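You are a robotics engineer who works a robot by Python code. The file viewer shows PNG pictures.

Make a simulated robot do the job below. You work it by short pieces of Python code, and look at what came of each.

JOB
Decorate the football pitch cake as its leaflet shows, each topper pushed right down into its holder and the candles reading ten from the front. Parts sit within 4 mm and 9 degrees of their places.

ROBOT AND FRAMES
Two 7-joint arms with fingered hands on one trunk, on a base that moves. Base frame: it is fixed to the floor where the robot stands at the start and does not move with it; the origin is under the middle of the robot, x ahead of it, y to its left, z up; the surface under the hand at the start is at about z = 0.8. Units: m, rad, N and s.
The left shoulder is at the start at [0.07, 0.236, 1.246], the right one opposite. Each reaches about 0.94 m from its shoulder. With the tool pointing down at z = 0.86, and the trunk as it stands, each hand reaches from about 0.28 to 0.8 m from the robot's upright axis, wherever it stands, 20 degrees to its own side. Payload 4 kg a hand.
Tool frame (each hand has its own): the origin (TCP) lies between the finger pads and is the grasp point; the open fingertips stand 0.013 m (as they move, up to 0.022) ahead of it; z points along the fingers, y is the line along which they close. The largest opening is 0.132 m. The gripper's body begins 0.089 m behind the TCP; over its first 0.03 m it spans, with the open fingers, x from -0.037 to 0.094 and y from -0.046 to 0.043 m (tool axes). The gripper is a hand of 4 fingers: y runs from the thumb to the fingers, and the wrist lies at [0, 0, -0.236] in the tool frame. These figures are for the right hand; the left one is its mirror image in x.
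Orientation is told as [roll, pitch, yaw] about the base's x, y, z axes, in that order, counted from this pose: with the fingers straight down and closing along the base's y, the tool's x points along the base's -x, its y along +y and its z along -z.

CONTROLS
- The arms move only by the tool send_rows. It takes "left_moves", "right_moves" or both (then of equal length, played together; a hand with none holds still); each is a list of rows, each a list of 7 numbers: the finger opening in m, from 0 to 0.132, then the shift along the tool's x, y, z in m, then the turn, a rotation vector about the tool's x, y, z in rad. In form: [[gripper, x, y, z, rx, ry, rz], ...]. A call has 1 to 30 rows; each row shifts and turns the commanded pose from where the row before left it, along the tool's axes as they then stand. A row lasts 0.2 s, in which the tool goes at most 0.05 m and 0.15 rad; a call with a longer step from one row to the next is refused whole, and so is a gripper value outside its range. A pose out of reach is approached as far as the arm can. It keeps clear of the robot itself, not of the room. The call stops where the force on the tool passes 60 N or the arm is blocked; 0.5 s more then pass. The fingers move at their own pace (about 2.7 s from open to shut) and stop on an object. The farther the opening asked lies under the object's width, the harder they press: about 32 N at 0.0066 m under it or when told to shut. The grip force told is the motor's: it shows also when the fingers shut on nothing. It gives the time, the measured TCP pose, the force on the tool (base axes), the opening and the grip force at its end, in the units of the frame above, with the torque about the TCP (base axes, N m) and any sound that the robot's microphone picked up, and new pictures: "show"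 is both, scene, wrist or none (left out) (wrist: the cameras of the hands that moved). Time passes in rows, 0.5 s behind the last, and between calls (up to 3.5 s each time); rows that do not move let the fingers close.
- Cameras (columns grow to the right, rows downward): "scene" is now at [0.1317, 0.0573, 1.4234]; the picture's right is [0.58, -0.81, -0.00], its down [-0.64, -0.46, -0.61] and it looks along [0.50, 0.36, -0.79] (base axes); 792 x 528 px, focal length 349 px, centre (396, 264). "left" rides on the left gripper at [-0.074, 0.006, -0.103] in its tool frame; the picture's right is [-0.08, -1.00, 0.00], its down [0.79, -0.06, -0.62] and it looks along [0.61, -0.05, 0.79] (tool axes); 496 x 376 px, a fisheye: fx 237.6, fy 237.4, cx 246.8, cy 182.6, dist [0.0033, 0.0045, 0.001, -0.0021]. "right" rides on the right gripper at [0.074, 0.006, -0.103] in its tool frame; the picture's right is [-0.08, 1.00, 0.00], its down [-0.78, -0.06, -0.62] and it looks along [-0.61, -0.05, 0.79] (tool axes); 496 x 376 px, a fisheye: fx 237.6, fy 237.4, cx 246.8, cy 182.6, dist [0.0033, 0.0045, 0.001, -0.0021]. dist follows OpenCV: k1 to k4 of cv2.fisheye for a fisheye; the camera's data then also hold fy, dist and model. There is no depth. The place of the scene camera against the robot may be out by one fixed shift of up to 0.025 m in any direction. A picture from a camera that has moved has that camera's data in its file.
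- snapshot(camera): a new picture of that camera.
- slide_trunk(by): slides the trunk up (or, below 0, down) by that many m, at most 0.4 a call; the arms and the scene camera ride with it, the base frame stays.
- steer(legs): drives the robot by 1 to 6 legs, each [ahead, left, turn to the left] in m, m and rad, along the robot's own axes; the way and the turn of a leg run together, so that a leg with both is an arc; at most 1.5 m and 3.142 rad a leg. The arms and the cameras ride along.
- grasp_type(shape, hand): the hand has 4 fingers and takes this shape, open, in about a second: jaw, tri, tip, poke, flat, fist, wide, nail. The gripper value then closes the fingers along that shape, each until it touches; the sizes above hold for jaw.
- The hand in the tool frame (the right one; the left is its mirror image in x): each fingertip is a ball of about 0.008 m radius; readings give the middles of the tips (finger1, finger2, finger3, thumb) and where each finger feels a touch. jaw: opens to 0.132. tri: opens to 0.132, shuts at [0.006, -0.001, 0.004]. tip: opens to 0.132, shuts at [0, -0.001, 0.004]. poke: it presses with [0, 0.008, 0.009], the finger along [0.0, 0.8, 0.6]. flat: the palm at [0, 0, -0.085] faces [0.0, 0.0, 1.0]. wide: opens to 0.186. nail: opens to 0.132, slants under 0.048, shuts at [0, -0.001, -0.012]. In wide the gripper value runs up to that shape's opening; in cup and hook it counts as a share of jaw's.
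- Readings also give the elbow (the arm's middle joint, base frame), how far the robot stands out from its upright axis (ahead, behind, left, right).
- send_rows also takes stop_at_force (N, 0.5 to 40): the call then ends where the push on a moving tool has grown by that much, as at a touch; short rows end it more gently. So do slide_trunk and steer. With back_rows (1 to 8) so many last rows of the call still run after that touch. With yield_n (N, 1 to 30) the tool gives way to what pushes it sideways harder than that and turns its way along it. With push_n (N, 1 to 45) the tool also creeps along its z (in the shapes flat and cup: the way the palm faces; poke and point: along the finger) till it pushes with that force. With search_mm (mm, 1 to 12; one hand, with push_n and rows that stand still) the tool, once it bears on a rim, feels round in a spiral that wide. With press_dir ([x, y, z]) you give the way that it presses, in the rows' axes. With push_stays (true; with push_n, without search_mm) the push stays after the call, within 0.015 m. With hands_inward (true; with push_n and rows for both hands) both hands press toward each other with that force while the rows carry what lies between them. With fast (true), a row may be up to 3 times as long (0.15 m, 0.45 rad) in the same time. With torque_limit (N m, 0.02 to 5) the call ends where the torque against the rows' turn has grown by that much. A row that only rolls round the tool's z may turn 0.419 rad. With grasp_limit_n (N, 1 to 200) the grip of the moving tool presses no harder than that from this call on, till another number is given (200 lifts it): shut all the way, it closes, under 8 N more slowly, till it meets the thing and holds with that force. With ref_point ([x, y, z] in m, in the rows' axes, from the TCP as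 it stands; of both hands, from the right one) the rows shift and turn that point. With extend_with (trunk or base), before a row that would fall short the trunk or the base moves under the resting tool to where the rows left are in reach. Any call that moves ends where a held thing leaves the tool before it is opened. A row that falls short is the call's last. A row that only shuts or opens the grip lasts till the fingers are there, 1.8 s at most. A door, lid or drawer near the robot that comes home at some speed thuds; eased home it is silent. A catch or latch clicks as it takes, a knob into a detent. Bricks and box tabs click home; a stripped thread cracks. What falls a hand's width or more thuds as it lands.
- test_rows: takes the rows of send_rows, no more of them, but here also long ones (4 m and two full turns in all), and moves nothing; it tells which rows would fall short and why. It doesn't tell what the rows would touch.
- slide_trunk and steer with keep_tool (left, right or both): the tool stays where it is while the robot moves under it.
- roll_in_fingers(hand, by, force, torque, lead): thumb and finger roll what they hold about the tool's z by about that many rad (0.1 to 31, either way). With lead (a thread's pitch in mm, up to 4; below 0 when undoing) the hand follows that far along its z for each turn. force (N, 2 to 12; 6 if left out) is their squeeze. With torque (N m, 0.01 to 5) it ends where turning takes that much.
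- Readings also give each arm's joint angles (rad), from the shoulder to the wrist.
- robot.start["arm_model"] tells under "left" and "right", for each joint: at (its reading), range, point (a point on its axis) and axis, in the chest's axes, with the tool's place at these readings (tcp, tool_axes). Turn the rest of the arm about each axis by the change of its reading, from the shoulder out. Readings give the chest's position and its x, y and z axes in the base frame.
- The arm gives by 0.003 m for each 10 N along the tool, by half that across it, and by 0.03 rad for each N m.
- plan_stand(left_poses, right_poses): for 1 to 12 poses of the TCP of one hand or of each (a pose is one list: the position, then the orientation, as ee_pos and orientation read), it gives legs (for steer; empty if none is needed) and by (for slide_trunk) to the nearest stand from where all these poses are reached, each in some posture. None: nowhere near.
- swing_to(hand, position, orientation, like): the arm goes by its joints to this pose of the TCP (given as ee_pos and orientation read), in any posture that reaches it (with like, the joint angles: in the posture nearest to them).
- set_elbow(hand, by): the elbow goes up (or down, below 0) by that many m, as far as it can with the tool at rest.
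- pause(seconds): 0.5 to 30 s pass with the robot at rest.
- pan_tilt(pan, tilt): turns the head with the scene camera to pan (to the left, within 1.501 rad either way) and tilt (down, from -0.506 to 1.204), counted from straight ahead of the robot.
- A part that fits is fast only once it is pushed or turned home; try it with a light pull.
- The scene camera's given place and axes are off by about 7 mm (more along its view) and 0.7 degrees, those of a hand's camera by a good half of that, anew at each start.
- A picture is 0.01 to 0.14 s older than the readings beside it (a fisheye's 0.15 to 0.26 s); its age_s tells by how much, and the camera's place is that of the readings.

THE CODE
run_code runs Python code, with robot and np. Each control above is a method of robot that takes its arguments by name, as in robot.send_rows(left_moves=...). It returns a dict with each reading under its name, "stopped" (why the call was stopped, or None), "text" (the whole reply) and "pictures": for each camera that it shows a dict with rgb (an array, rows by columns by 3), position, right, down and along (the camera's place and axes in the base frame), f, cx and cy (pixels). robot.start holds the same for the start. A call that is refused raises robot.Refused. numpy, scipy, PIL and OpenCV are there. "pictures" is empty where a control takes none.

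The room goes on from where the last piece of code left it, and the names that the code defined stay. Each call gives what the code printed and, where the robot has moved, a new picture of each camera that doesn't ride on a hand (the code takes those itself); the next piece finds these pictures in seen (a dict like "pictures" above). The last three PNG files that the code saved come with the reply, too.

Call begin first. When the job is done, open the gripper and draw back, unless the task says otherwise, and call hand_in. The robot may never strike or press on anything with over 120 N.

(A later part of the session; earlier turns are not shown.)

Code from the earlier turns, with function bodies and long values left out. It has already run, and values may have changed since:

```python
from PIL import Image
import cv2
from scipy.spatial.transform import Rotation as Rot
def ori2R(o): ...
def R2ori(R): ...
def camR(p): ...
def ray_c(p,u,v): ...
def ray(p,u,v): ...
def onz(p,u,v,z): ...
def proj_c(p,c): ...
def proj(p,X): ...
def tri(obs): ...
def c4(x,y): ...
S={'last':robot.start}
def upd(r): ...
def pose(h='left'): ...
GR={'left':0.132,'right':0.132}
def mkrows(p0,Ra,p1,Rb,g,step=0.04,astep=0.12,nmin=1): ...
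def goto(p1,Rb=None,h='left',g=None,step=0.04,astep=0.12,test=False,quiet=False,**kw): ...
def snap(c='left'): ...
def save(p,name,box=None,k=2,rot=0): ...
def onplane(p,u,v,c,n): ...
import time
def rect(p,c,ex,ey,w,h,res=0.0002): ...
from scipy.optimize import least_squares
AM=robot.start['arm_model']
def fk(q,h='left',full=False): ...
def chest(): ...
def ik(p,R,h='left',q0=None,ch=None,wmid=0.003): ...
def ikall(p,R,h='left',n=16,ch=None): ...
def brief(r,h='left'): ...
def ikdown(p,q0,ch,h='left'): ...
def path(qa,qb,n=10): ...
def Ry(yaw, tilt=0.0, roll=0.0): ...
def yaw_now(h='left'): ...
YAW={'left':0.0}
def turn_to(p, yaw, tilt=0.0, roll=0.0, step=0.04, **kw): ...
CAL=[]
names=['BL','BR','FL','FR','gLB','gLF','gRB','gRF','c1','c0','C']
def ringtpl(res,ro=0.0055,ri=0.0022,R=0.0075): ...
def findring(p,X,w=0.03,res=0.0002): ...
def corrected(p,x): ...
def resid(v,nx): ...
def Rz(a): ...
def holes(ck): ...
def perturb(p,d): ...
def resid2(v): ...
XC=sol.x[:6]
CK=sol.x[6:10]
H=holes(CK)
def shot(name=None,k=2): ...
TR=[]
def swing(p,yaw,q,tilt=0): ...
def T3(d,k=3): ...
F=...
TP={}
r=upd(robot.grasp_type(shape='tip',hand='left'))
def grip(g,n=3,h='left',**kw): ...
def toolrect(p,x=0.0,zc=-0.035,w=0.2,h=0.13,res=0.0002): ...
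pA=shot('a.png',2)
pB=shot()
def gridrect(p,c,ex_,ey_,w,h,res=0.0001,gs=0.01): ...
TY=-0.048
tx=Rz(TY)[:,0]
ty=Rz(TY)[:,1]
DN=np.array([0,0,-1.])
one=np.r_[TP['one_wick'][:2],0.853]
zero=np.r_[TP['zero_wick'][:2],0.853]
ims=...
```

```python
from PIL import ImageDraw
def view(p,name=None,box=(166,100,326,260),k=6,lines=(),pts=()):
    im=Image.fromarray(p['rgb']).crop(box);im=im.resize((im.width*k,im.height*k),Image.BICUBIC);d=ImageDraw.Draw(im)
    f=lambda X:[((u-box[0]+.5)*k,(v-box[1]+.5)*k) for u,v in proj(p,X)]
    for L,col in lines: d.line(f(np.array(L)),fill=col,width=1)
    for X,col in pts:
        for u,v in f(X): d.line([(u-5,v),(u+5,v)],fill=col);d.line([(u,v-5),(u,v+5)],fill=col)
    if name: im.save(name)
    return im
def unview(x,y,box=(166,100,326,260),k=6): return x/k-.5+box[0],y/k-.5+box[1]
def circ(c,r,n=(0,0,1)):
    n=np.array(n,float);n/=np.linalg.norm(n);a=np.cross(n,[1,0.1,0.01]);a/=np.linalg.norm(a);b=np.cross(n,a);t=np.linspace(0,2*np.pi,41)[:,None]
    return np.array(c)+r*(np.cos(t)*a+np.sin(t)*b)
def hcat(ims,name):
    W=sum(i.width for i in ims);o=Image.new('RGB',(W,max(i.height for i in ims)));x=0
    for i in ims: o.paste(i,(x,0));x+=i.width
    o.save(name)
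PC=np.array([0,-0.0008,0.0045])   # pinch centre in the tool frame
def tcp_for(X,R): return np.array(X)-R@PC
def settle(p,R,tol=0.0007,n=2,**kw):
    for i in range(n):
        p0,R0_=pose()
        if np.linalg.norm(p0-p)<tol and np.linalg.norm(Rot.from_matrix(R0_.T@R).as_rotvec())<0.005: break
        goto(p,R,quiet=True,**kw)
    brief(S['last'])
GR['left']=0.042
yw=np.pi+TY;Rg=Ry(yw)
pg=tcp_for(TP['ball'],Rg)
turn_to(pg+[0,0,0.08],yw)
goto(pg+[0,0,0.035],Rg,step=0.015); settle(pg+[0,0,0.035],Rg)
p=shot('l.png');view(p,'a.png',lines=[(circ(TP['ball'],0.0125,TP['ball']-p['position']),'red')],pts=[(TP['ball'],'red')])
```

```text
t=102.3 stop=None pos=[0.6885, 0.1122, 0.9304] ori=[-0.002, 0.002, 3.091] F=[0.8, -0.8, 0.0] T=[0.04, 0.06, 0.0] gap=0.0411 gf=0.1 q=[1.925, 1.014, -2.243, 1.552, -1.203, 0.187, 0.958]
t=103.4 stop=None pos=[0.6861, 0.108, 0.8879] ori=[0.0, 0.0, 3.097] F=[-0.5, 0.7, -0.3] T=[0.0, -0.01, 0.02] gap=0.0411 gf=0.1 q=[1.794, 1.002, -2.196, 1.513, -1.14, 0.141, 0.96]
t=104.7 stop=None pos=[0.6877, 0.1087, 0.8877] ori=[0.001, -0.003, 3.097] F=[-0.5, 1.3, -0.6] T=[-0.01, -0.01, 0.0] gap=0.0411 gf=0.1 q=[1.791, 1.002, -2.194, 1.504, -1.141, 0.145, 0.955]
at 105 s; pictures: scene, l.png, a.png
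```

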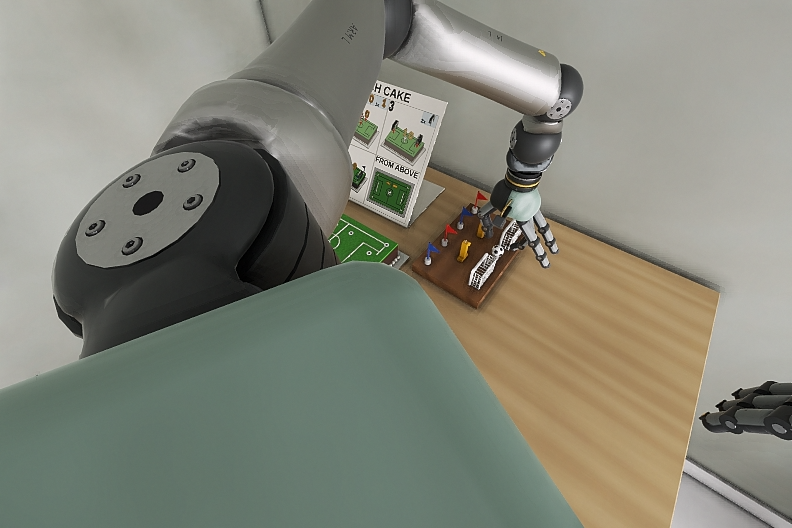

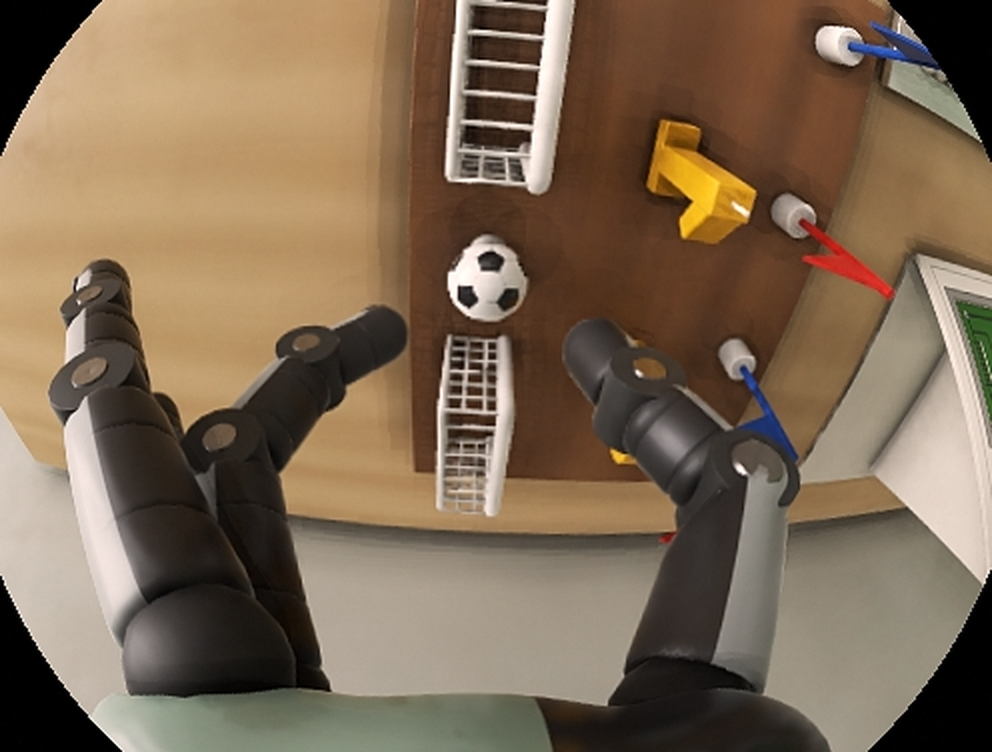

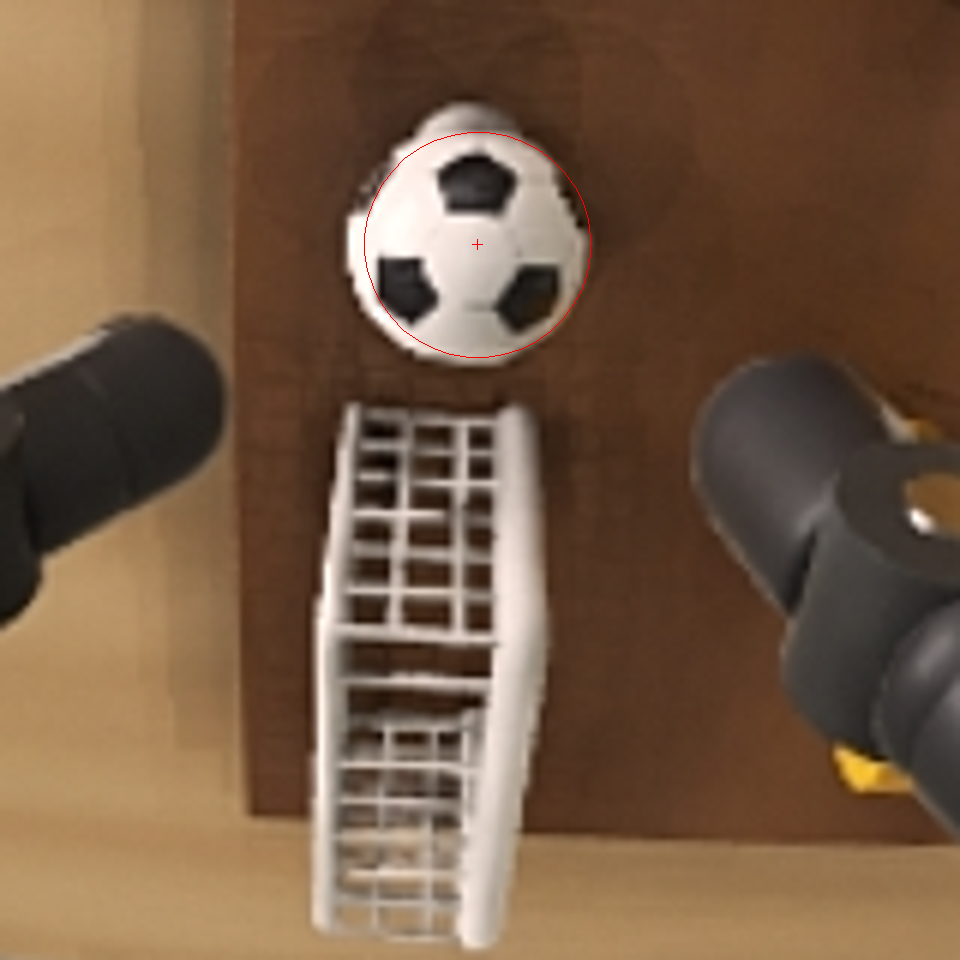

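```python
def intool(p,X): return (np.array(X)-p['tp'])@p['tR']
def fromtool(p,x): return p['tp']+np.array(x)@p['tR'].T
def rel(d,rv=(0,0,0),n=None,g=None,h='left',step=0.01,quiet=False,**kw):
    # shift d and turn rv, both in base axes, from the commanded pose
    p0,Ra=pose(h);g=GR[h] if g is None else g;GR[h]=g
    rows=mkrows(p0,Ra,p0+np.array(d,float),Rot.from_rotvec(rv).as_matrix()@Ra,g,step,0.12,n or 1)
    r=upd(robot.send_rows(**{h+'_moves':rows},**kw))
    if not quiet: brief(r,h)
    return r
B=onz(p,*unview(468,245),0.848);print(B,intool(p,B))
d=B-fromtool(p,PC);print(d)
rel([d[0],d[1],0]);rel([0,0,d[2]],stop_at_force=4)
p1=shot();view(p1,'a.png',lines=[(circ(B,0.0133,B-p1['position']),'red')],pts=[(B,'red'),(fromtool(p1,PC),'blue')])
```

```text
[0.6871 0.1101 0.848 ] [-0.0006 -0.0014  0.0397]
[-0.0007  0.0005 -0.0352]
t=105.9 stop=None pos=[0.686, 0.1085, 0.887] ori=[0.003, -0.003, 3.099] F=[-0.3, 0.2, -0.4] T=[0.03, 0.0, 0.01] gap=0.0411 gf=0.0 q=[1.791, 1.004, -2.194, 1.508, -1.14, 0.143, 0.955]
t=107.7 stop=None pos=[0.6865, 0.1108, 0.8527] ori=[0.001, -0.003, 3.097] F=[0.7, -0.1, 0.0] T=[0.03, 0.04, 0.01] gap=0.0411 gf=0.1 q=[1.717, 0.991, -2.18, 1.477, -1.093, 0.124, 0.948]
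at 108 s; pictures: scene, a.png
```

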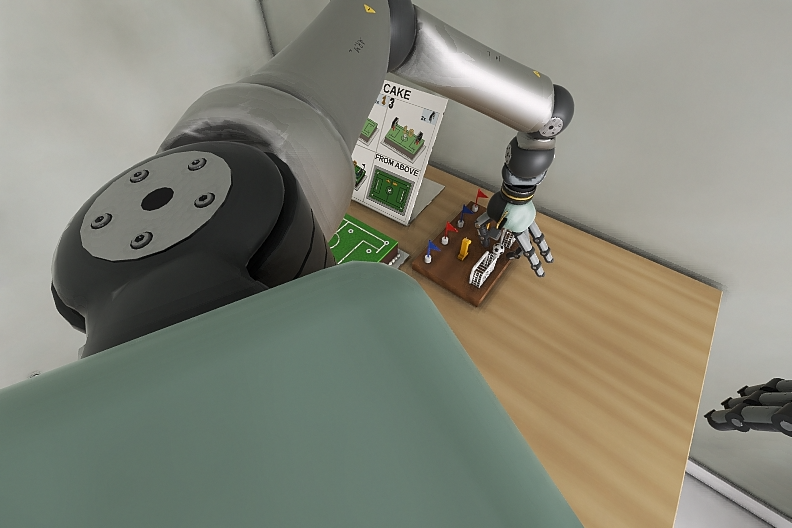

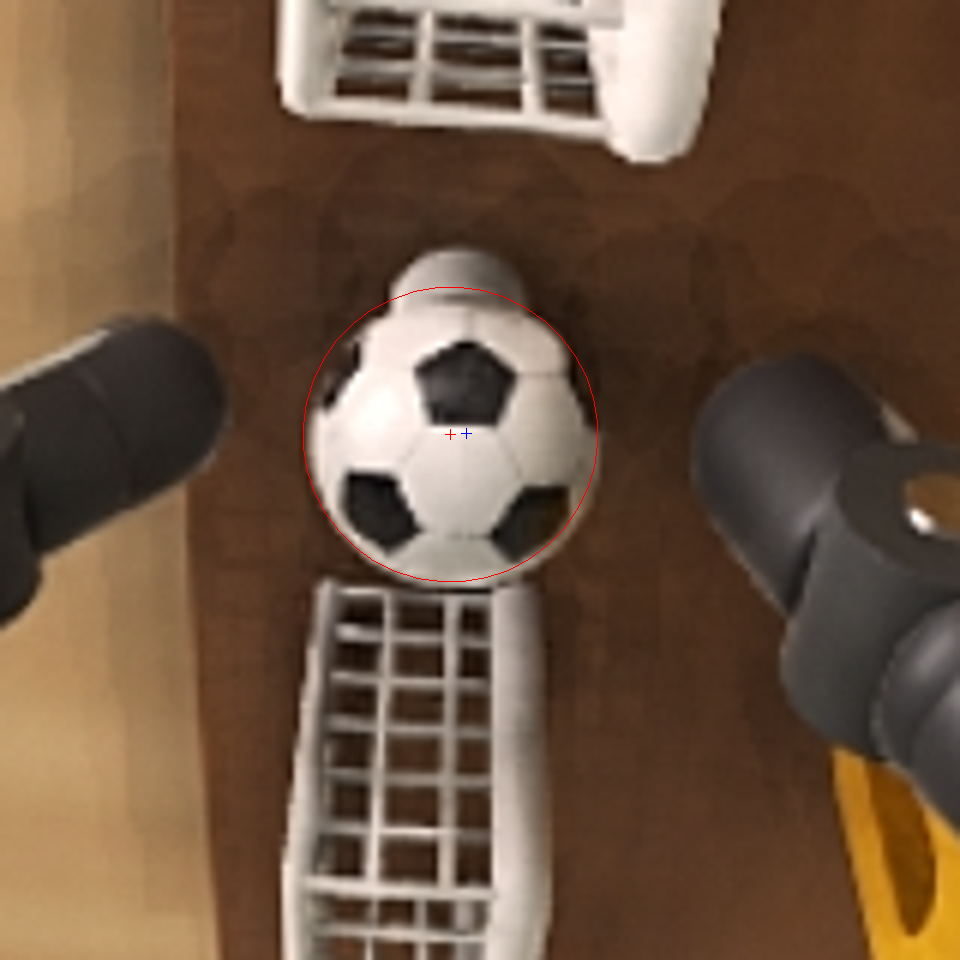

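```python
print(tri([(p,*unview(468,245)),(p1,*unview(457,442))]))
rel([0.0008,-0.0005,0.0003])
r=grip(0.0,n=4,grasp_limit_n=10)
pA=shot();view(pA,'a.png',pts=[(fromtool(pA,PC),'blue')]);print(r['text'])
```

```text
(array([0.6849, 0.1104, 0.8521]), [array([0.5, 0. ]), array([-0.6, -0. ])])
t=108.7 stop=None pos=[0.6872, 0.1091, 0.852] ori=[0.003, -0.003, 3.097] F=[-0.6, 0.1, -0.2] T=[-0.01, -0.02, 0.0] gap=0.0411 gf=0.1 q=[1.716, 0.986, -2.178, 1.471, -1.091, 0.126, 0.946]
gap 0.0222 gf 9.9 F [0.3, -1.4, -0.4] T [0.0, -0.01, 0.0] tips [[-0.0228, 0.0868, 0.0003], [0.0001, 0.0187, 0.005], [0.0231, 0.0868, 0.0003], [-0.0006, -0.0209, 0.0037]] {'left_touch': [None, [-0.0002, 0.0124, 0.0032], None, [-0.0003, -0.0134, 0.0034]]} None
clock: 111.0
left_ee_pos: [0.6871, 0.1093, 0.8519]
left_orientation: [0.003, -0.003, 3.097]
left_ft_force: [0.3, -1.4, -0.4]
left_mean force: [-0.2, -0.02, 0.08]
left_wrist_torque: [0.0, -0.01, 0.0]
left_finger_gap: 0.0222
left_grip_force: 9.9
left_shape: tip
left_fingertips: [[-0.0228, 0.0868, 0.0003], [0.0001, 0.0187, 0.005], [0.0231, 0.0868, 0.0003], [-0.0006, -0.0209, 0.0037]]
left_touch: [-, [-0.0002, 0.0124, 0.0032], -, [-0.0003, -0.0134, 0.0034]]
left_joint angles: [1.716, 0.986, -2.178, 1.471, -1.091, 0.126, 0.946]
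left_elbow: [0.4992, 0.286, 1.2931]
right_ee_pos: [0.3482, -0.2505, 1.121]
right_orientation: [-0.002, 0.004, -0.5]
right_ft_force: [-0.4, 0.3, 0.4]
right_mean force: [-0.03, 0.14, -0.09]
right_wrist_torque: [0.02, 0.01, 0.02]
right_finger_gap: 0.1318
right_grip_force: 0.1
right_shape: jaw
right_fingertips: [[0.023, 0.0737, 0.0053], [-0.0005, 0.0736, 0.0058], [-0.0233, 0.0743, 0.0057], [0.0004, -0.0747, 0.0035]]
right_joint angles: [2.066, 0.337, -1.611, 2.032, -1.468, 0.473, 1.71]
right_elbow: [0.1752, -0.4854, 1.4413]
left joints allow a turn about the tool's z of: [4.014, -2.094]
trunk travel left (down, up): [-0.759, 0.181]
robot x, y, heading: [0.0057, -0.0262, -0.499]
stands out: [0.604, 0.288, 0.59, 0.377]
chest position: [0.0111, -0.0279, 1.2799]
chest axes: [[0.878, -0.4787, -0.0035], [0.4787, 0.878, -0.0014], [0.0038, -0.0004, 1.0]]
head pan, tilt: [1.1, 0.902]
at 112 s; pictures: scene, a.png
```

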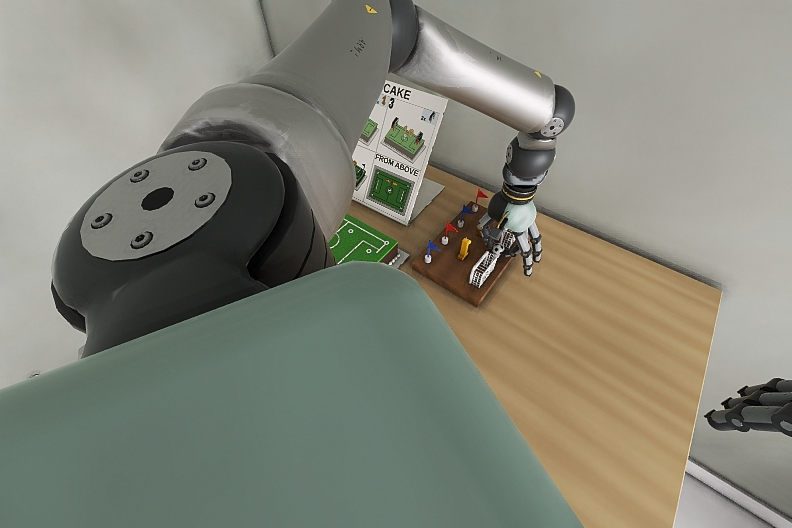

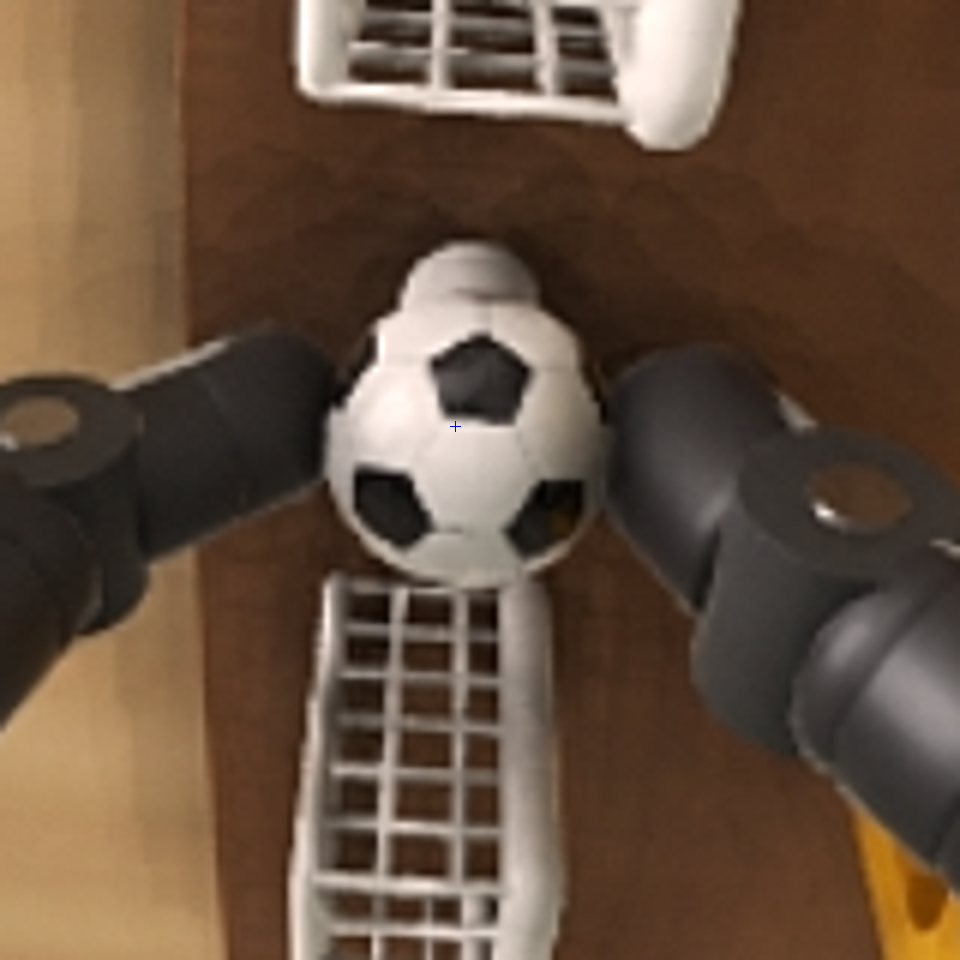

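```python
allp=[corrected(q,XC) for q in CAL]+TR+[p,p1,pA]
mp=np.array([intool(q,q['position']) for q in allp]);mr=Rot.from_matrix([q['tR'].T@camR(q) for q in allp])
print(mp.mean(0),mp.std(0),(mr.mean().inv()*mr).as_rotvec().std(0))
MP,MR=mp.mean(0),mr.mean().as_matrix()
def tcam(p):   # the same picture with the camera in the tool frame
    q=dict(p);q['position']=MP;q['right'],q['down'],q['along']=MR.T;return q
def shot(name=None,k=2):
    upd(robot.pause(seconds=0.6)); p=corrected(snap(),XC)
    p['tR0'],p['tp0']=p['tR'],p['tp']
    p['tR']=camR(p)@MR.T;p['tp']=p['position']-p['tR']@MP
    if name: save(p,name,k=k)
    return p
for i in range(4):
    rel([0,0,0.004],n=2)
pB=shot()
rel([0,0,0.02]);pC=shot()
hcat([view(tcam(q),box=(196,100,296,220),k=5,pts=[(PC,'blue')]) for q in(pA,pB,pC)],'a.png')
```

```text
[-0.0733  0.0036 -0.0994] [0.0008 0.001  0.0005] [0.0008 0.0012 0.0016]
t=112.5 stop=None pos=[0.6878, 0.1086, 0.8575] ori=[0.003, -0.003, 3.097] F=[-0.7, 0.3, -0.2] T=[0.0, -0.01, -0.01] gap=0.0222 gf=9.9 q=[1.724, 0.991, -2.175, 1.477, -1.101, 0.126, 0.948]
    left_touch : [None, [0.0006, 0.0123, 0.004], None, [0.0005, -0.0144, 0.0026]]
t=113.3 stop=None pos=[0.6875, 0.1086, 0.8611] ori=[0.003, -0.003, 3.099] F=[0.6, 0.8, -0.2] T=[0.02, -0.01, 0.01] gap=0.0222 gf=10.5 q=[1.733, 0.995, -2.171, 1.482, -1.112, 0.126, 0.948]
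    left_touch : [None, [0.0002, 0.0125, 0.0046], None, [-0.0003, -0.0138, 0.0029]]
t=114.2 stop=None pos=[0.6857, 0.1092, 0.8637] ori=[0.001, -0.003, 3.097] F=[0.8, 0.2, -0.2] T=[-0.02, -0.01, -0.02] gap=0.0222 gf=10.2 q=[1.74, 0.997, -2.169, 1.487, -1.121, 0.127, 0.948]
    left_touch : [None, [0.0, 0.0119, 0.0037], None, [0.0005, -0.0139, 0.0033]]
t=115.0 stop=None pos=[0.6864, 0.1085, 0.8678] ori=[0.003, -0.003, 3.099] F=[0.9, -0.8, -0.3] T=[0.01, -0.01, 0.01] gap=0.0222 gf=10.3 q=[1.747, 1.0, -2.168, 1.489, -1.129, 0.129, 0.944]
    left_touch : [None, [-0.0008, 0.0121, 0.0043], None, [0.0001, -0.0144, 0.0026]]
t=116.4 stop=None pos=[0.6874, 0.1098, 0.8885] ori=[0.003, -0.003, 3.097] F=[-0.1, 0.1, -0.7] T=[0.0, 0.01, 0.01] gap=0.0222 gf=9.7 q=[1.785, 1.014, -2.152, 1.508, -1.176, 0.136, 0.944]
    left_touch : [None, [-0.0002, 0.0121, 0.0038], None, [-0.0001, -0.0144, 0.0027]]
at 117 s; pictures: scene, a.png
```

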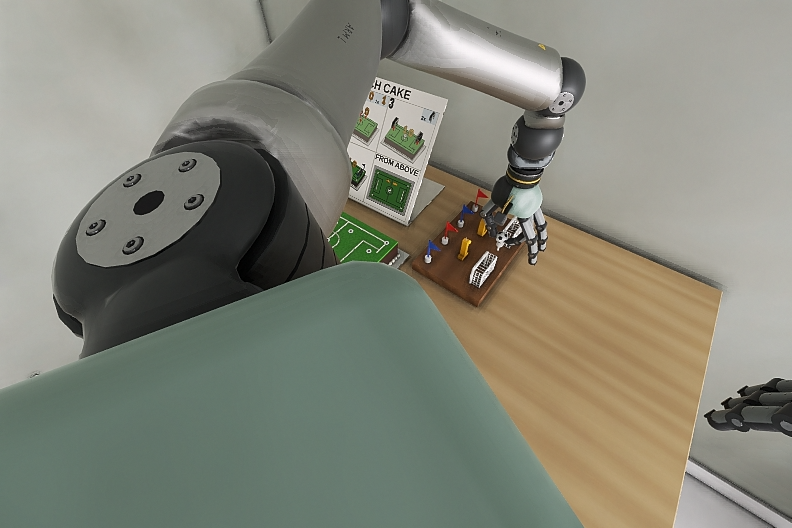

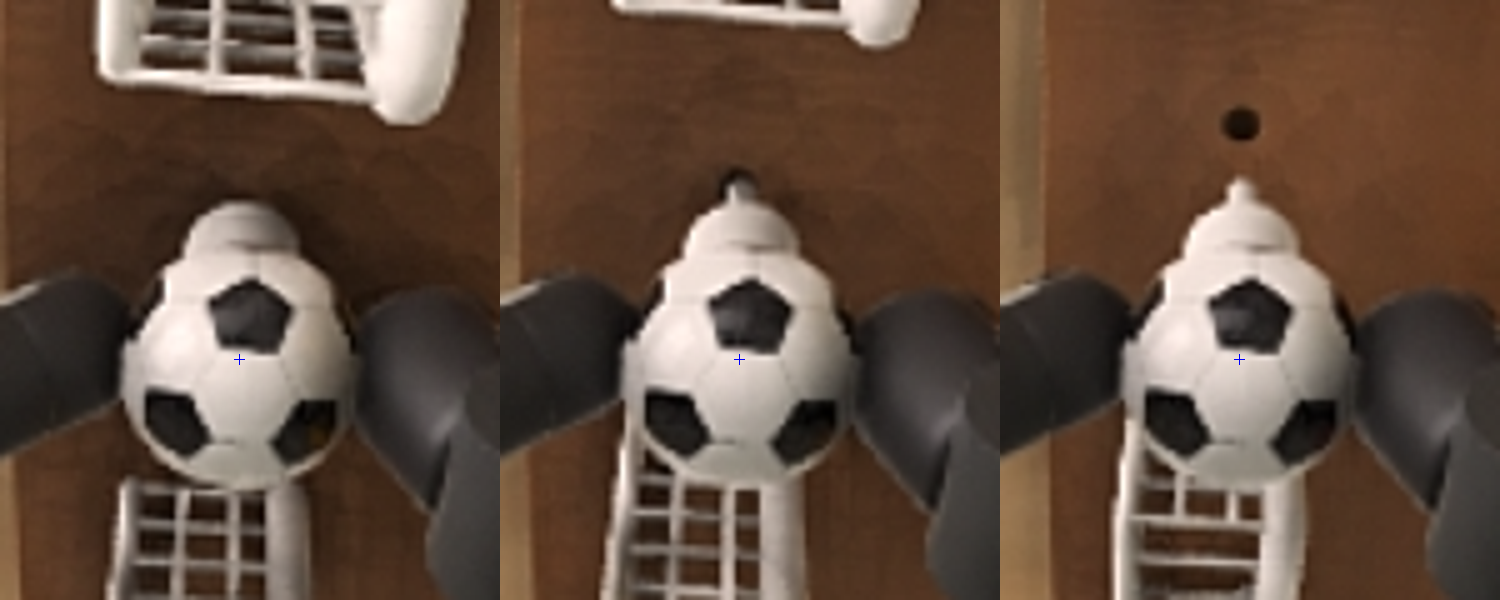

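```python
def locate(p,verbose=True,thr=0.8):
    q=p
    for it,w in enumerate((0.026,0.019)):
        obs=[]
        for n_ in names:
            f=findring(q,H[n_],w=w)
            if f is not None and f[1]>thr: obs.append((n_,f[0]))
        if len(obs)<2: print('few rings',len(obs)); return p
        fun=lambda d:np.concatenate([(proj(perturb(p,d),H[n_])[0]-uv)/0.12 for n_,uv in obs]+[d/np.r_[[0.002]*3,[0.003]*3]])
        s_=least_squares(fun,np.zeros(6),x_scale=0.001,loss='soft_l1',f_scale=2);q=perturb(p,s_.x)
    if verbose: print('rings',[o[0] for o in obs],'d(mm,mrad)',(s_.x*1000).round(1),'rms',round(np.sqrt(np.mean(s_.fun[:-6]**2))*0.12,2))
    return q
def tool_onz(p,u,v,zt):
    q=tcam(p);return onz(q,u,v,zt)
print(intool(pC,onz(pC,*unview(241,123,(196,100),5),0.823)),onz(pC,*unview(241,123,(196,100),5),0.823))
TIP=tool_onz(pC,243.7,136.7,0.0445);print(TIP)
CY=CK[3]
rel([0,0,0.075],step=0.02)
yw=1.5*np.pi+CY;Rg=Ry(yw)
turn_to([0.55,0.33,0.965],np.pi+0.8,step=0.03)
turn_to(H['C']+[0,0,0.05]-Rg@TIP,yw,step=0.03)
goto(H['C']+[0,0,0.015]-Rg@TIP,Rg,step=0.01)
def check(tips,hs,name='a.png',box=(166,80,326,240),k=6,lines=()):
    p=locate(shot('l.png'));D=[]
    for t,h_ in zip(tips,hs):
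        d=H[h_]-fromtool(p,t);D.append(d);print(h_,'hole - tip (mm)',(d*1000).round(2))
    print('ori',R2ori(p['tR']))
    view(p,name,box=box,k=k,lines=[(circ(H[h_],0.0055),'red') for h_ in hs]+[(fromtool(p,L),c_) for L,c_ in lines],pts=[(fromtool(p,t),'blue') for t in tips]+[(np.r_[fromtool(p,t)[:2],CK[2]],'yellow') for t in tips])
    return p,np.array(D)
p,D=check([TIP],['C'])
```

```text
[-0.0007 -0.0003  0.065 ] [0.6878 0.112  0.823 ]
[-0.0005 -0.0005  0.0445]
t=118.3 stop=None pos=[0.6866, 0.109, 0.9627] ori=[0.003, -0.001, 3.097] F=[0.0, 0.5, 0.0] T=[0.03, 0.0, 0.01] gap=0.0222 gf=10.3 q=[1.925, 1.044, -2.11, 1.555, -1.34, 0.178, 0.941]
    left_touch : [None, [0.0, 0.012, 0.0041], None, [0.0002, -0.0139, 0.0027]]
t=120.2 stop=None pos=[0.6079, 0.2362, 0.9648] ori=[-0.003, -0.005, -2.693] F=[-0.4, 0.2, -0.1] T=[-0.02, -0.02, 0.03] gap=0.0222 gf=10.0 q=[2.402, 1.466, -2.478, 1.85, -1.475, 0.054, 1.297]
    left_touch : [None, [0.0, 0.0123, 0.0042], None, [0.0, -0.014, 0.0032]]
    left hand out of reach, approached as far as the arm can : row 6 (row 6: joint 3, 5 at its end (1 is at the shoulder); short by 0.022 m and 0.07 rad)
t=120.7 stop=None pos=[0.6075, 0.2391, 0.9633] ori=[-0.002, -0.005, -2.684] F=[-1.1, -0.6, 0.3] T=[0.01, 0.01, -0.01] gap=0.0222 gf=9.9 q=[2.4, 1.468, -2.477, 1.848, -1.475, 0.054, 1.302]
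    left_touch : [None, [0.0006, 0.0123, 0.0043], None, [0.0002, -0.0138, 0.0024]]
    left hand out of reach, approached as far as the arm can : row 1 (row 1: joint 3, 5 at its end (1 is at the shoulder); short by 0.023 m and 0.105 rad)
t=121.4 stop=None pos=[0.6073, 0.2388, 0.964] ori=[-0.002, -0.008, -2.684] F=[0.0, 0.7, -0.7] T=[0.0, 0.01, -0.03] gap=0.0222 gf=10.0 q=[2.4, 1.471, -2.477, 1.848, -1.477, 0.051, 1.3]
    left_touch : [None, [0.0006, 0.0118, 0.0035], None, [-0.0001, -0.014, 0.0035]]
    left hand out of reach, approached as far as the arm can : row 1 (row 1: joint 3, 5 at its end (1 is at the shoulder); short by 0.009 m and 0.035 rad)
rings ['BL', 'BR', 'gLB', 'gLF', 'gRB', 'gRF', 'c1', 'c0', 'C'] d(mm,mrad) [ 0.8  0.3  0.5 -0.1 -1.7 -1.1] rms 0.05
C hole - tip (mm) [-117.94  195.56  -62.65]
ori [-0.0025 -0.0049 -2.6862]
at 122 s; pictures: scene, l.png, a.png
```

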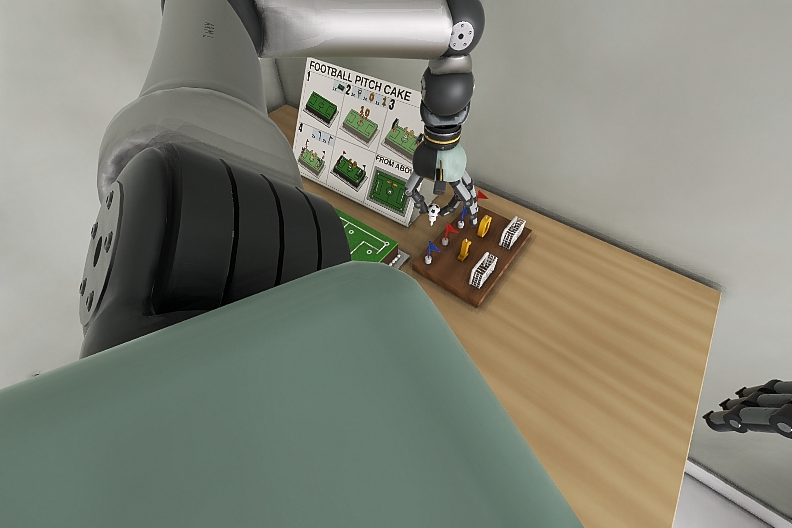

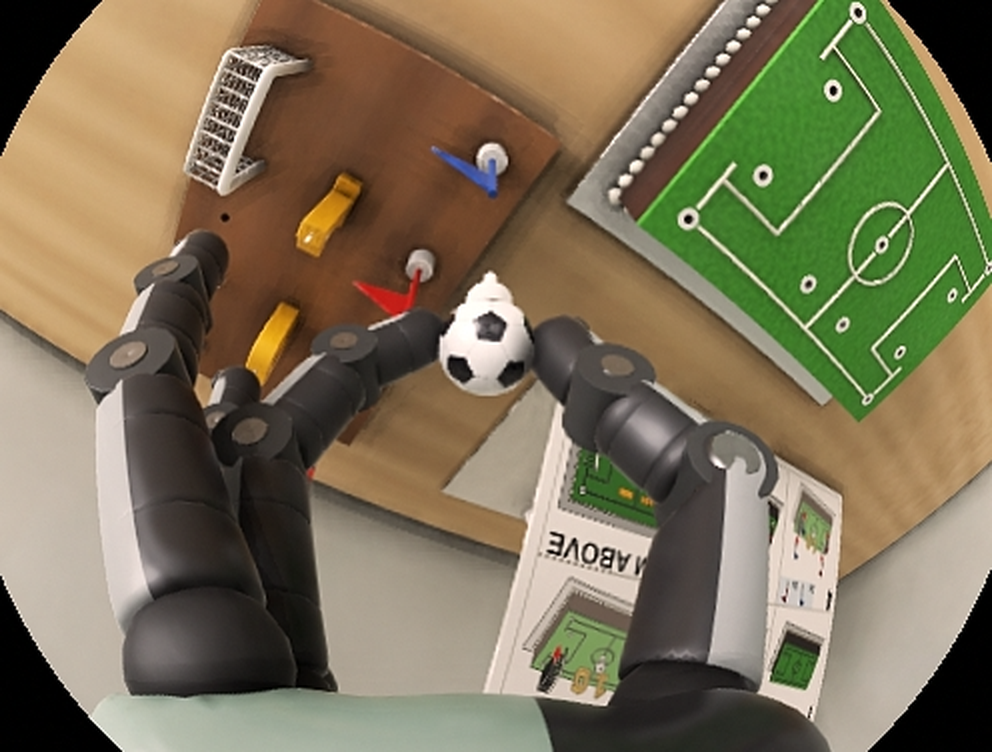

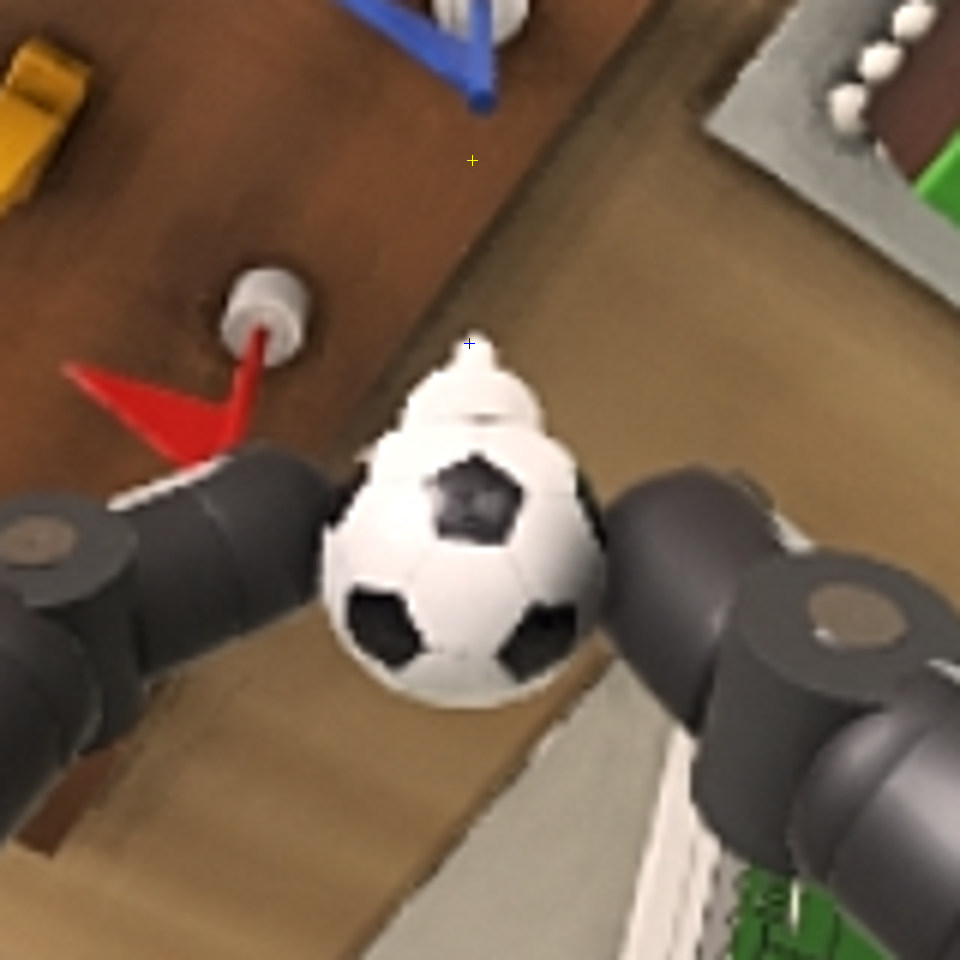

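```python
class Short(Exception): pass
_g0=goto
def goto(*a,**k):
    r=_g0(*a,**k)
    if not k.get('test') and (any('out of reach' in x for x in r) or r['stopped']):
        brief(r,k.get('h','left')); raise Short()
    return r
def ikrep(p,ch,rep):
    c,C=ch;pl=C.T@(np.array(p)-c)
    rg0=np.array(AM['left']['range'])[:6];rg=rg0.copy()
    if rep=='A': rg[1,1]=1.5;q0=np.array([1.8,0.9,-2,1.6,-1.2,0.2])
    else: rg[1,0]=1.65;q0=np.array([-0.3,2.1,-0.3,1.6,-0.9,0.3])
    mid=rg.mean(1);hw=(rg[:,1]-rg[:,0])/2
    def f(q):
        a,b=fk(np.r_[q,0]);return np.r_[a-pl,0.3*((C@b)[:,2]-[0,0,-1]),0.002*np.exp(-(q-rg[:,0])/0.15),0.002*np.exp(-(rg[:,1]-q)/0.15)]
    s_=least_squares(f,q0,bounds=(rg[:,0],rg[:,1]),max_nfev=30);q=s_.x;e=np.linalg.norm(s_.fun[:6])
    return q,(float(np.round(np.min(np.minimum(q-rg[:,0],rg[:,1]-q)),2)) if e<0.002 else -float(np.round(e,3)))
PT=([0.798,0.22,0.838],[0.798,0.22,0.95],[0.757,0.11,0.86],[0.757,0.11,0.96],[0.588,0.23,0.838],[0.588,0.23,0.97],[0.42,0.55,0.87],[0.42,0.55,0.98],[0.564,0.545,0.87],[0.564,0.545,0.98],[0.413,0.326,0.87],[0.413,0.326,0.98])
t0=time.time()
for rep,x,y,th,z in[('A',0.01,-0.026,0,1.285),('A',0.01,-0.026,0.2,1.285),('A',0.01,0.2,-0.3,1.32),('B',0.01,-0.026,-0.5,1.17),('B',0.01,-0.026,-0.65,1.17),('B',0.01,-0.026,-0.65,1.21),('B',0.01,-0.06,-0.8,1.19)]:
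    ch=(np.array([x,y,z]),Rz(th));print(rep,x,y,th,z,[ikrep(p_,ch,rep)[1] for p_ in PT])
print(time.time()-t0)
```

```text
A 0.01 -0.026 0 1.285 [-0.054, -0.044, -0.027, -0.019, 0.41, 0.33, 0.1, 0.0, 0.34, 0.18, 0.32, 0.17]
A 0.01 -0.026 0.2 1.285 [-0.089, -0.076, -0.062, -0.052, 0.4, 0.36, 0.34, 0.18, 0.32, 0.22, 0.37, 0.3]
A 0.01 0.2 -0.3 1.32 [-0.031, -0.017, -0.028, -0.016, 0.44, 0.37, -0.024, -0.047, 0.21, 0.13, 0.27, 0.09]
B 0.01 -0.026 -0.5 1.17 [0.07, 0.14, 0.12, 0.14, 0.45, 0.35, 0.26, 0.13, 0.4, 0.35, 0.09, 0.08]
B 0.01 -0.026 -0.65 1.17 [0.26, 0.32, 0.32, 0.29, 0.46, 0.32, 0.19, 0.01, 0.41, 0.29, 0.09, 0.0]
B 0.01 -0.026 -0.65 1.21 [0.15, 0.36, 0.24, 0.33, 0.46, 0.38, 0.28, 0.04, 0.42, 0.34, 0.12, 0.04]
B 0.01 -0.06 -0.8 1.19 [0.41, 0.43, 0.46, 0.4, 0.44, 0.24, 0.29, -0.011, 0.4, 0.3, 0.15, -0.053]
6.441798686981201
at 122 s; pictures: none, as the robot has not moved
```

```python
def heading(): return S['last']['robot x, y, heading']
def turn_base(th,keep='left',home=(0.006,-0.026)):
    x,y,h0=heading();dth=th-h0
    d=Rz(-(h0+dth/2))@np.r_[home[0]-x,home[1]-y,0]
    if np.linalg.norm(d)<0.004: d=np.zeros(3)
    kw={'keep_tool':keep} if keep else {}
    r=upd(robot.steer(legs=[[float(d[0]),float(d[1]),float(dth)]],**kw));brief(r);print(heading())
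    ya=yaw_now();YAW['left']=ya+2*np.pi*np.round((YAW['left']+(0 if keep else dth)-ya)/(2*np.pi))
    return r
turn_base(0.15)
upd(robot.pan_tilt(pan=0.55,tilt=0.9));print(YAW)
```

```text
t=127.6 stop=None pos=[0.6083, 0.2354, 0.9624] ori=[0.003, -0.001, -2.685] F=[-0.5, 0.3, 0.1] T=[-0.02, 0.02, 0.01] gap=0.022 gf=10.3 q=[1.923, 0.305, -2.265, 1.319, -1.075, 0.464, 1.328]
    left_touch : [None, [0.0004, 0.0129, 0.0052], None, [0.0006, -0.012, 0.0037]]
[0.0043, -0.0231, 0.148]
{'left': np.float64(3.5981853071795866)}
at 129 s; pictures: scene
```

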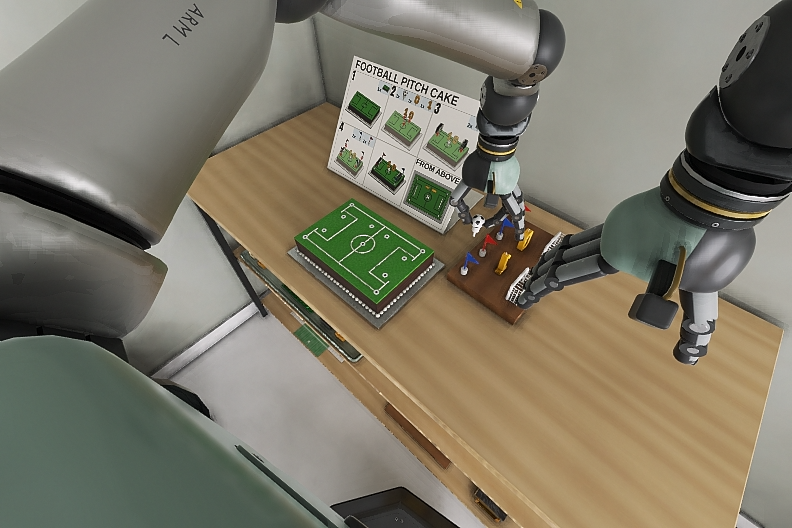

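```python
rel([0.0,-0.12,-0.03],h='right',step=0.03)
turn_to([0.52,0.38,0.955],yw-0.4,step=0.03)
turn_to(H['C']+[0,0,0.04]-Rg@TIP,yw,step=0.03)
goto(H['C']+[0,0,0.015]-Rg@TIP,Rg,step=0.01)
p,D=check([TIP],['C'])
```

```text
t=130.9 stop=None pos=[0.4154, -0.1221, 1.0918] ori=[-0.001, 0.003, 0.142] F=[0.0, 0.0, -0.4] T=[-0.02, -0.01, -0.03] gap=0.1318 gf=0.1 q=[2.26, 0.656, -1.932, 2.314, -1.262, 0.445, 1.63]
    left_touch : [None, [-0.0002, 0.0129, 0.0049], None, [0.0006, -0.0121, 0.0033]]
t=132.6 stop=None pos=[0.5213, 0.3811, 0.9541] ori=[0.004, -0.002, -2.005] F=[0.4, -0.6, -1.0] T=[0.01, 0.02, 0.01] gap=0.0221 gf=10.1 q=[1.911, 0.78, -2.169, 1.581, -1.21, 0.234, 1.768]
    left_touch : [None, [-0.0003, 0.0134, 0.005], None, [-0.0005, -0.0126, 0.0031]]
t=134.0 stop=None pos=[0.4887, 0.4365, 0.9422] ori=[-0.004, 0.001, -1.604] F=[0.6, -0.6, -0.2] T=[-0.04, -0.01, -0.01] gap=0.0221 gf=10.0 q=[1.911, 0.923, -2.185, 1.604, -1.229, 0.188, 2.047]
    left_touch : [None, [-0.0004, 0.0125, 0.0044], None, [-0.0001, -0.0129, 0.0025]]
t=135.0 stop=None pos=[0.4879, 0.4361, 0.9152] ori=[-0.005, 0.002, -1.604] F=[-0.4, -0.8, 0.3] T=[-0.01, -0.01, -0.01] gap=0.0221 gf=10.0 q=[1.854, 0.918, -2.185, 1.59, -1.183, 0.162, 2.046]
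    left_touch : [None, [0.0, 0.0126, 0.0049], None, [0.0002, -0.0127, 0.0029]]
rings ['gLB', 'gLF', 'c1', 'c0', 'C'] d(mm,mrad) [0.2 0.4 0.5 0.2 0.4 0.5] rms 0.06
C hole - tip (mm) [  1.01  -1.11 -14.48]
ori [-0.005   0.0024 -1.603 ]
at 136 s; pictures: scene, l.png, a.png
```

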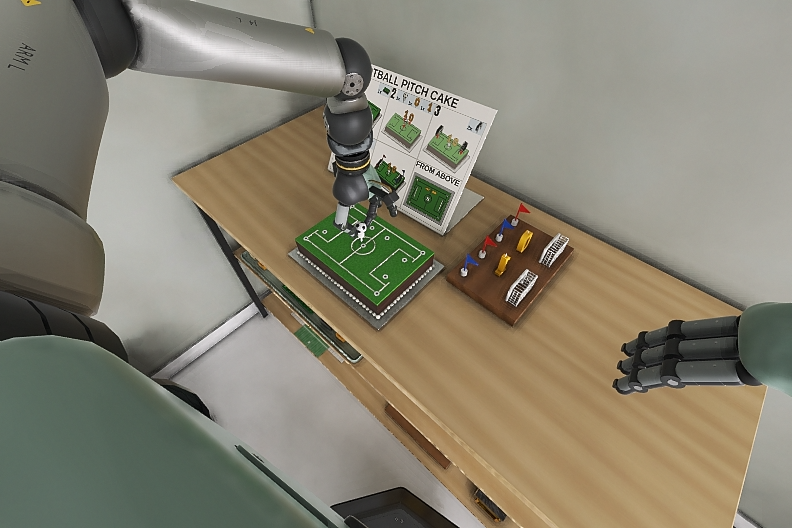

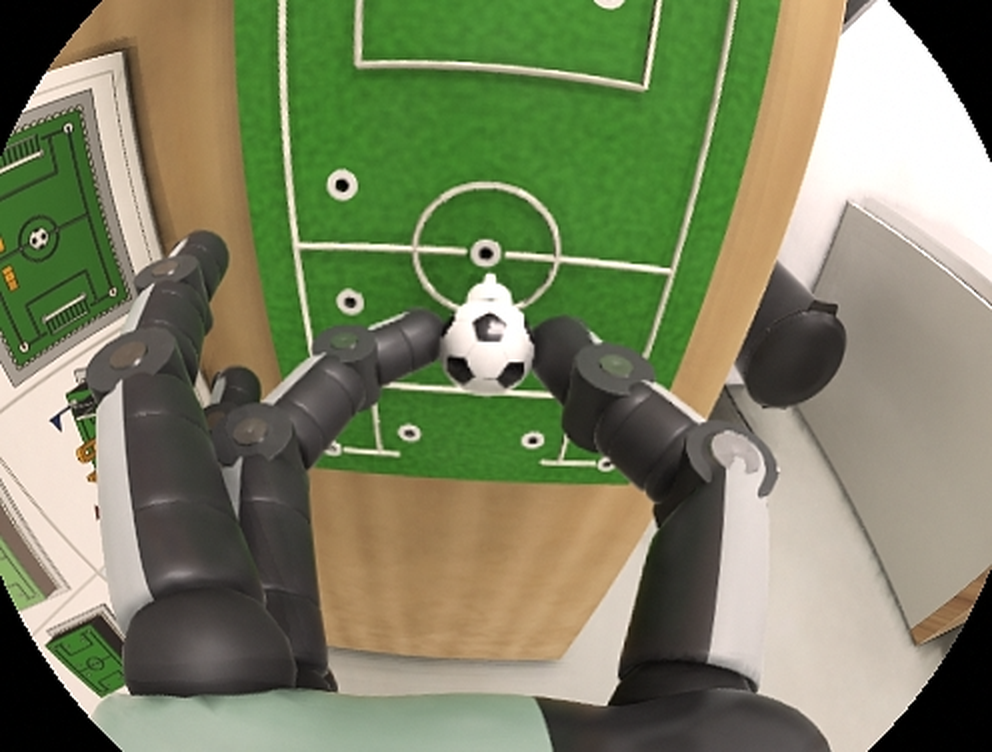

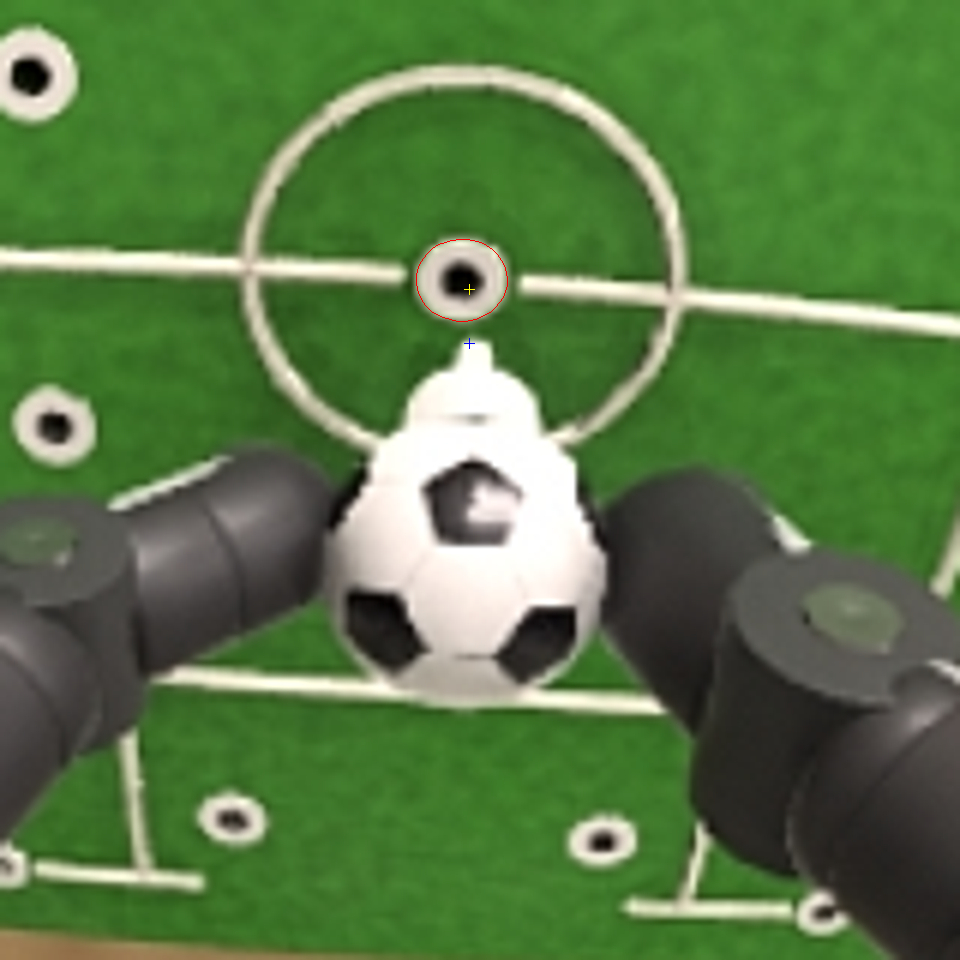

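```python
BX=(166,80,326,240)
TIP=tool_onz(p,*unview(475,347,BX),0.0445);print(TIP)
d=H['C']-fromtool(p,TIP)
rel([d[0],d[1],d[2]+0.003],step=0.003)
p,D=check([TIP],['C'],box=(206,100,286,180),k=12)
```

```text
[-0.0001 -0.0012  0.0445]
t=136.6 stop=None pos=[0.4907, 0.4347, 0.9036] ori=[-0.005, 0.002, -1.604] F=[-0.6, 0.3, -0.5] T=[-0.01, 0.0, 0.01] gap=0.0221 gf=9.7 q=[1.843, 0.899, -2.21, 1.573, -1.15, 0.164, 2.051]
    left_touch : [None, [0.0002, 0.0138, 0.0048], None, [0.0005, -0.0127, 0.003]]
rings ['BL', 'FL', 'gLB', 'gLF', 'c1', 'c0'] d(mm,mrad) [ 0.6 -0.7  0.8 -1.7  0.7  0.1] rms 0.13
C hole - tip (mm) [-0.38 -0.52 -3.51]
ori [-0.0044 -0.0009 -1.6043]
at 137 s; pictures: scene, l.png, a.png
```

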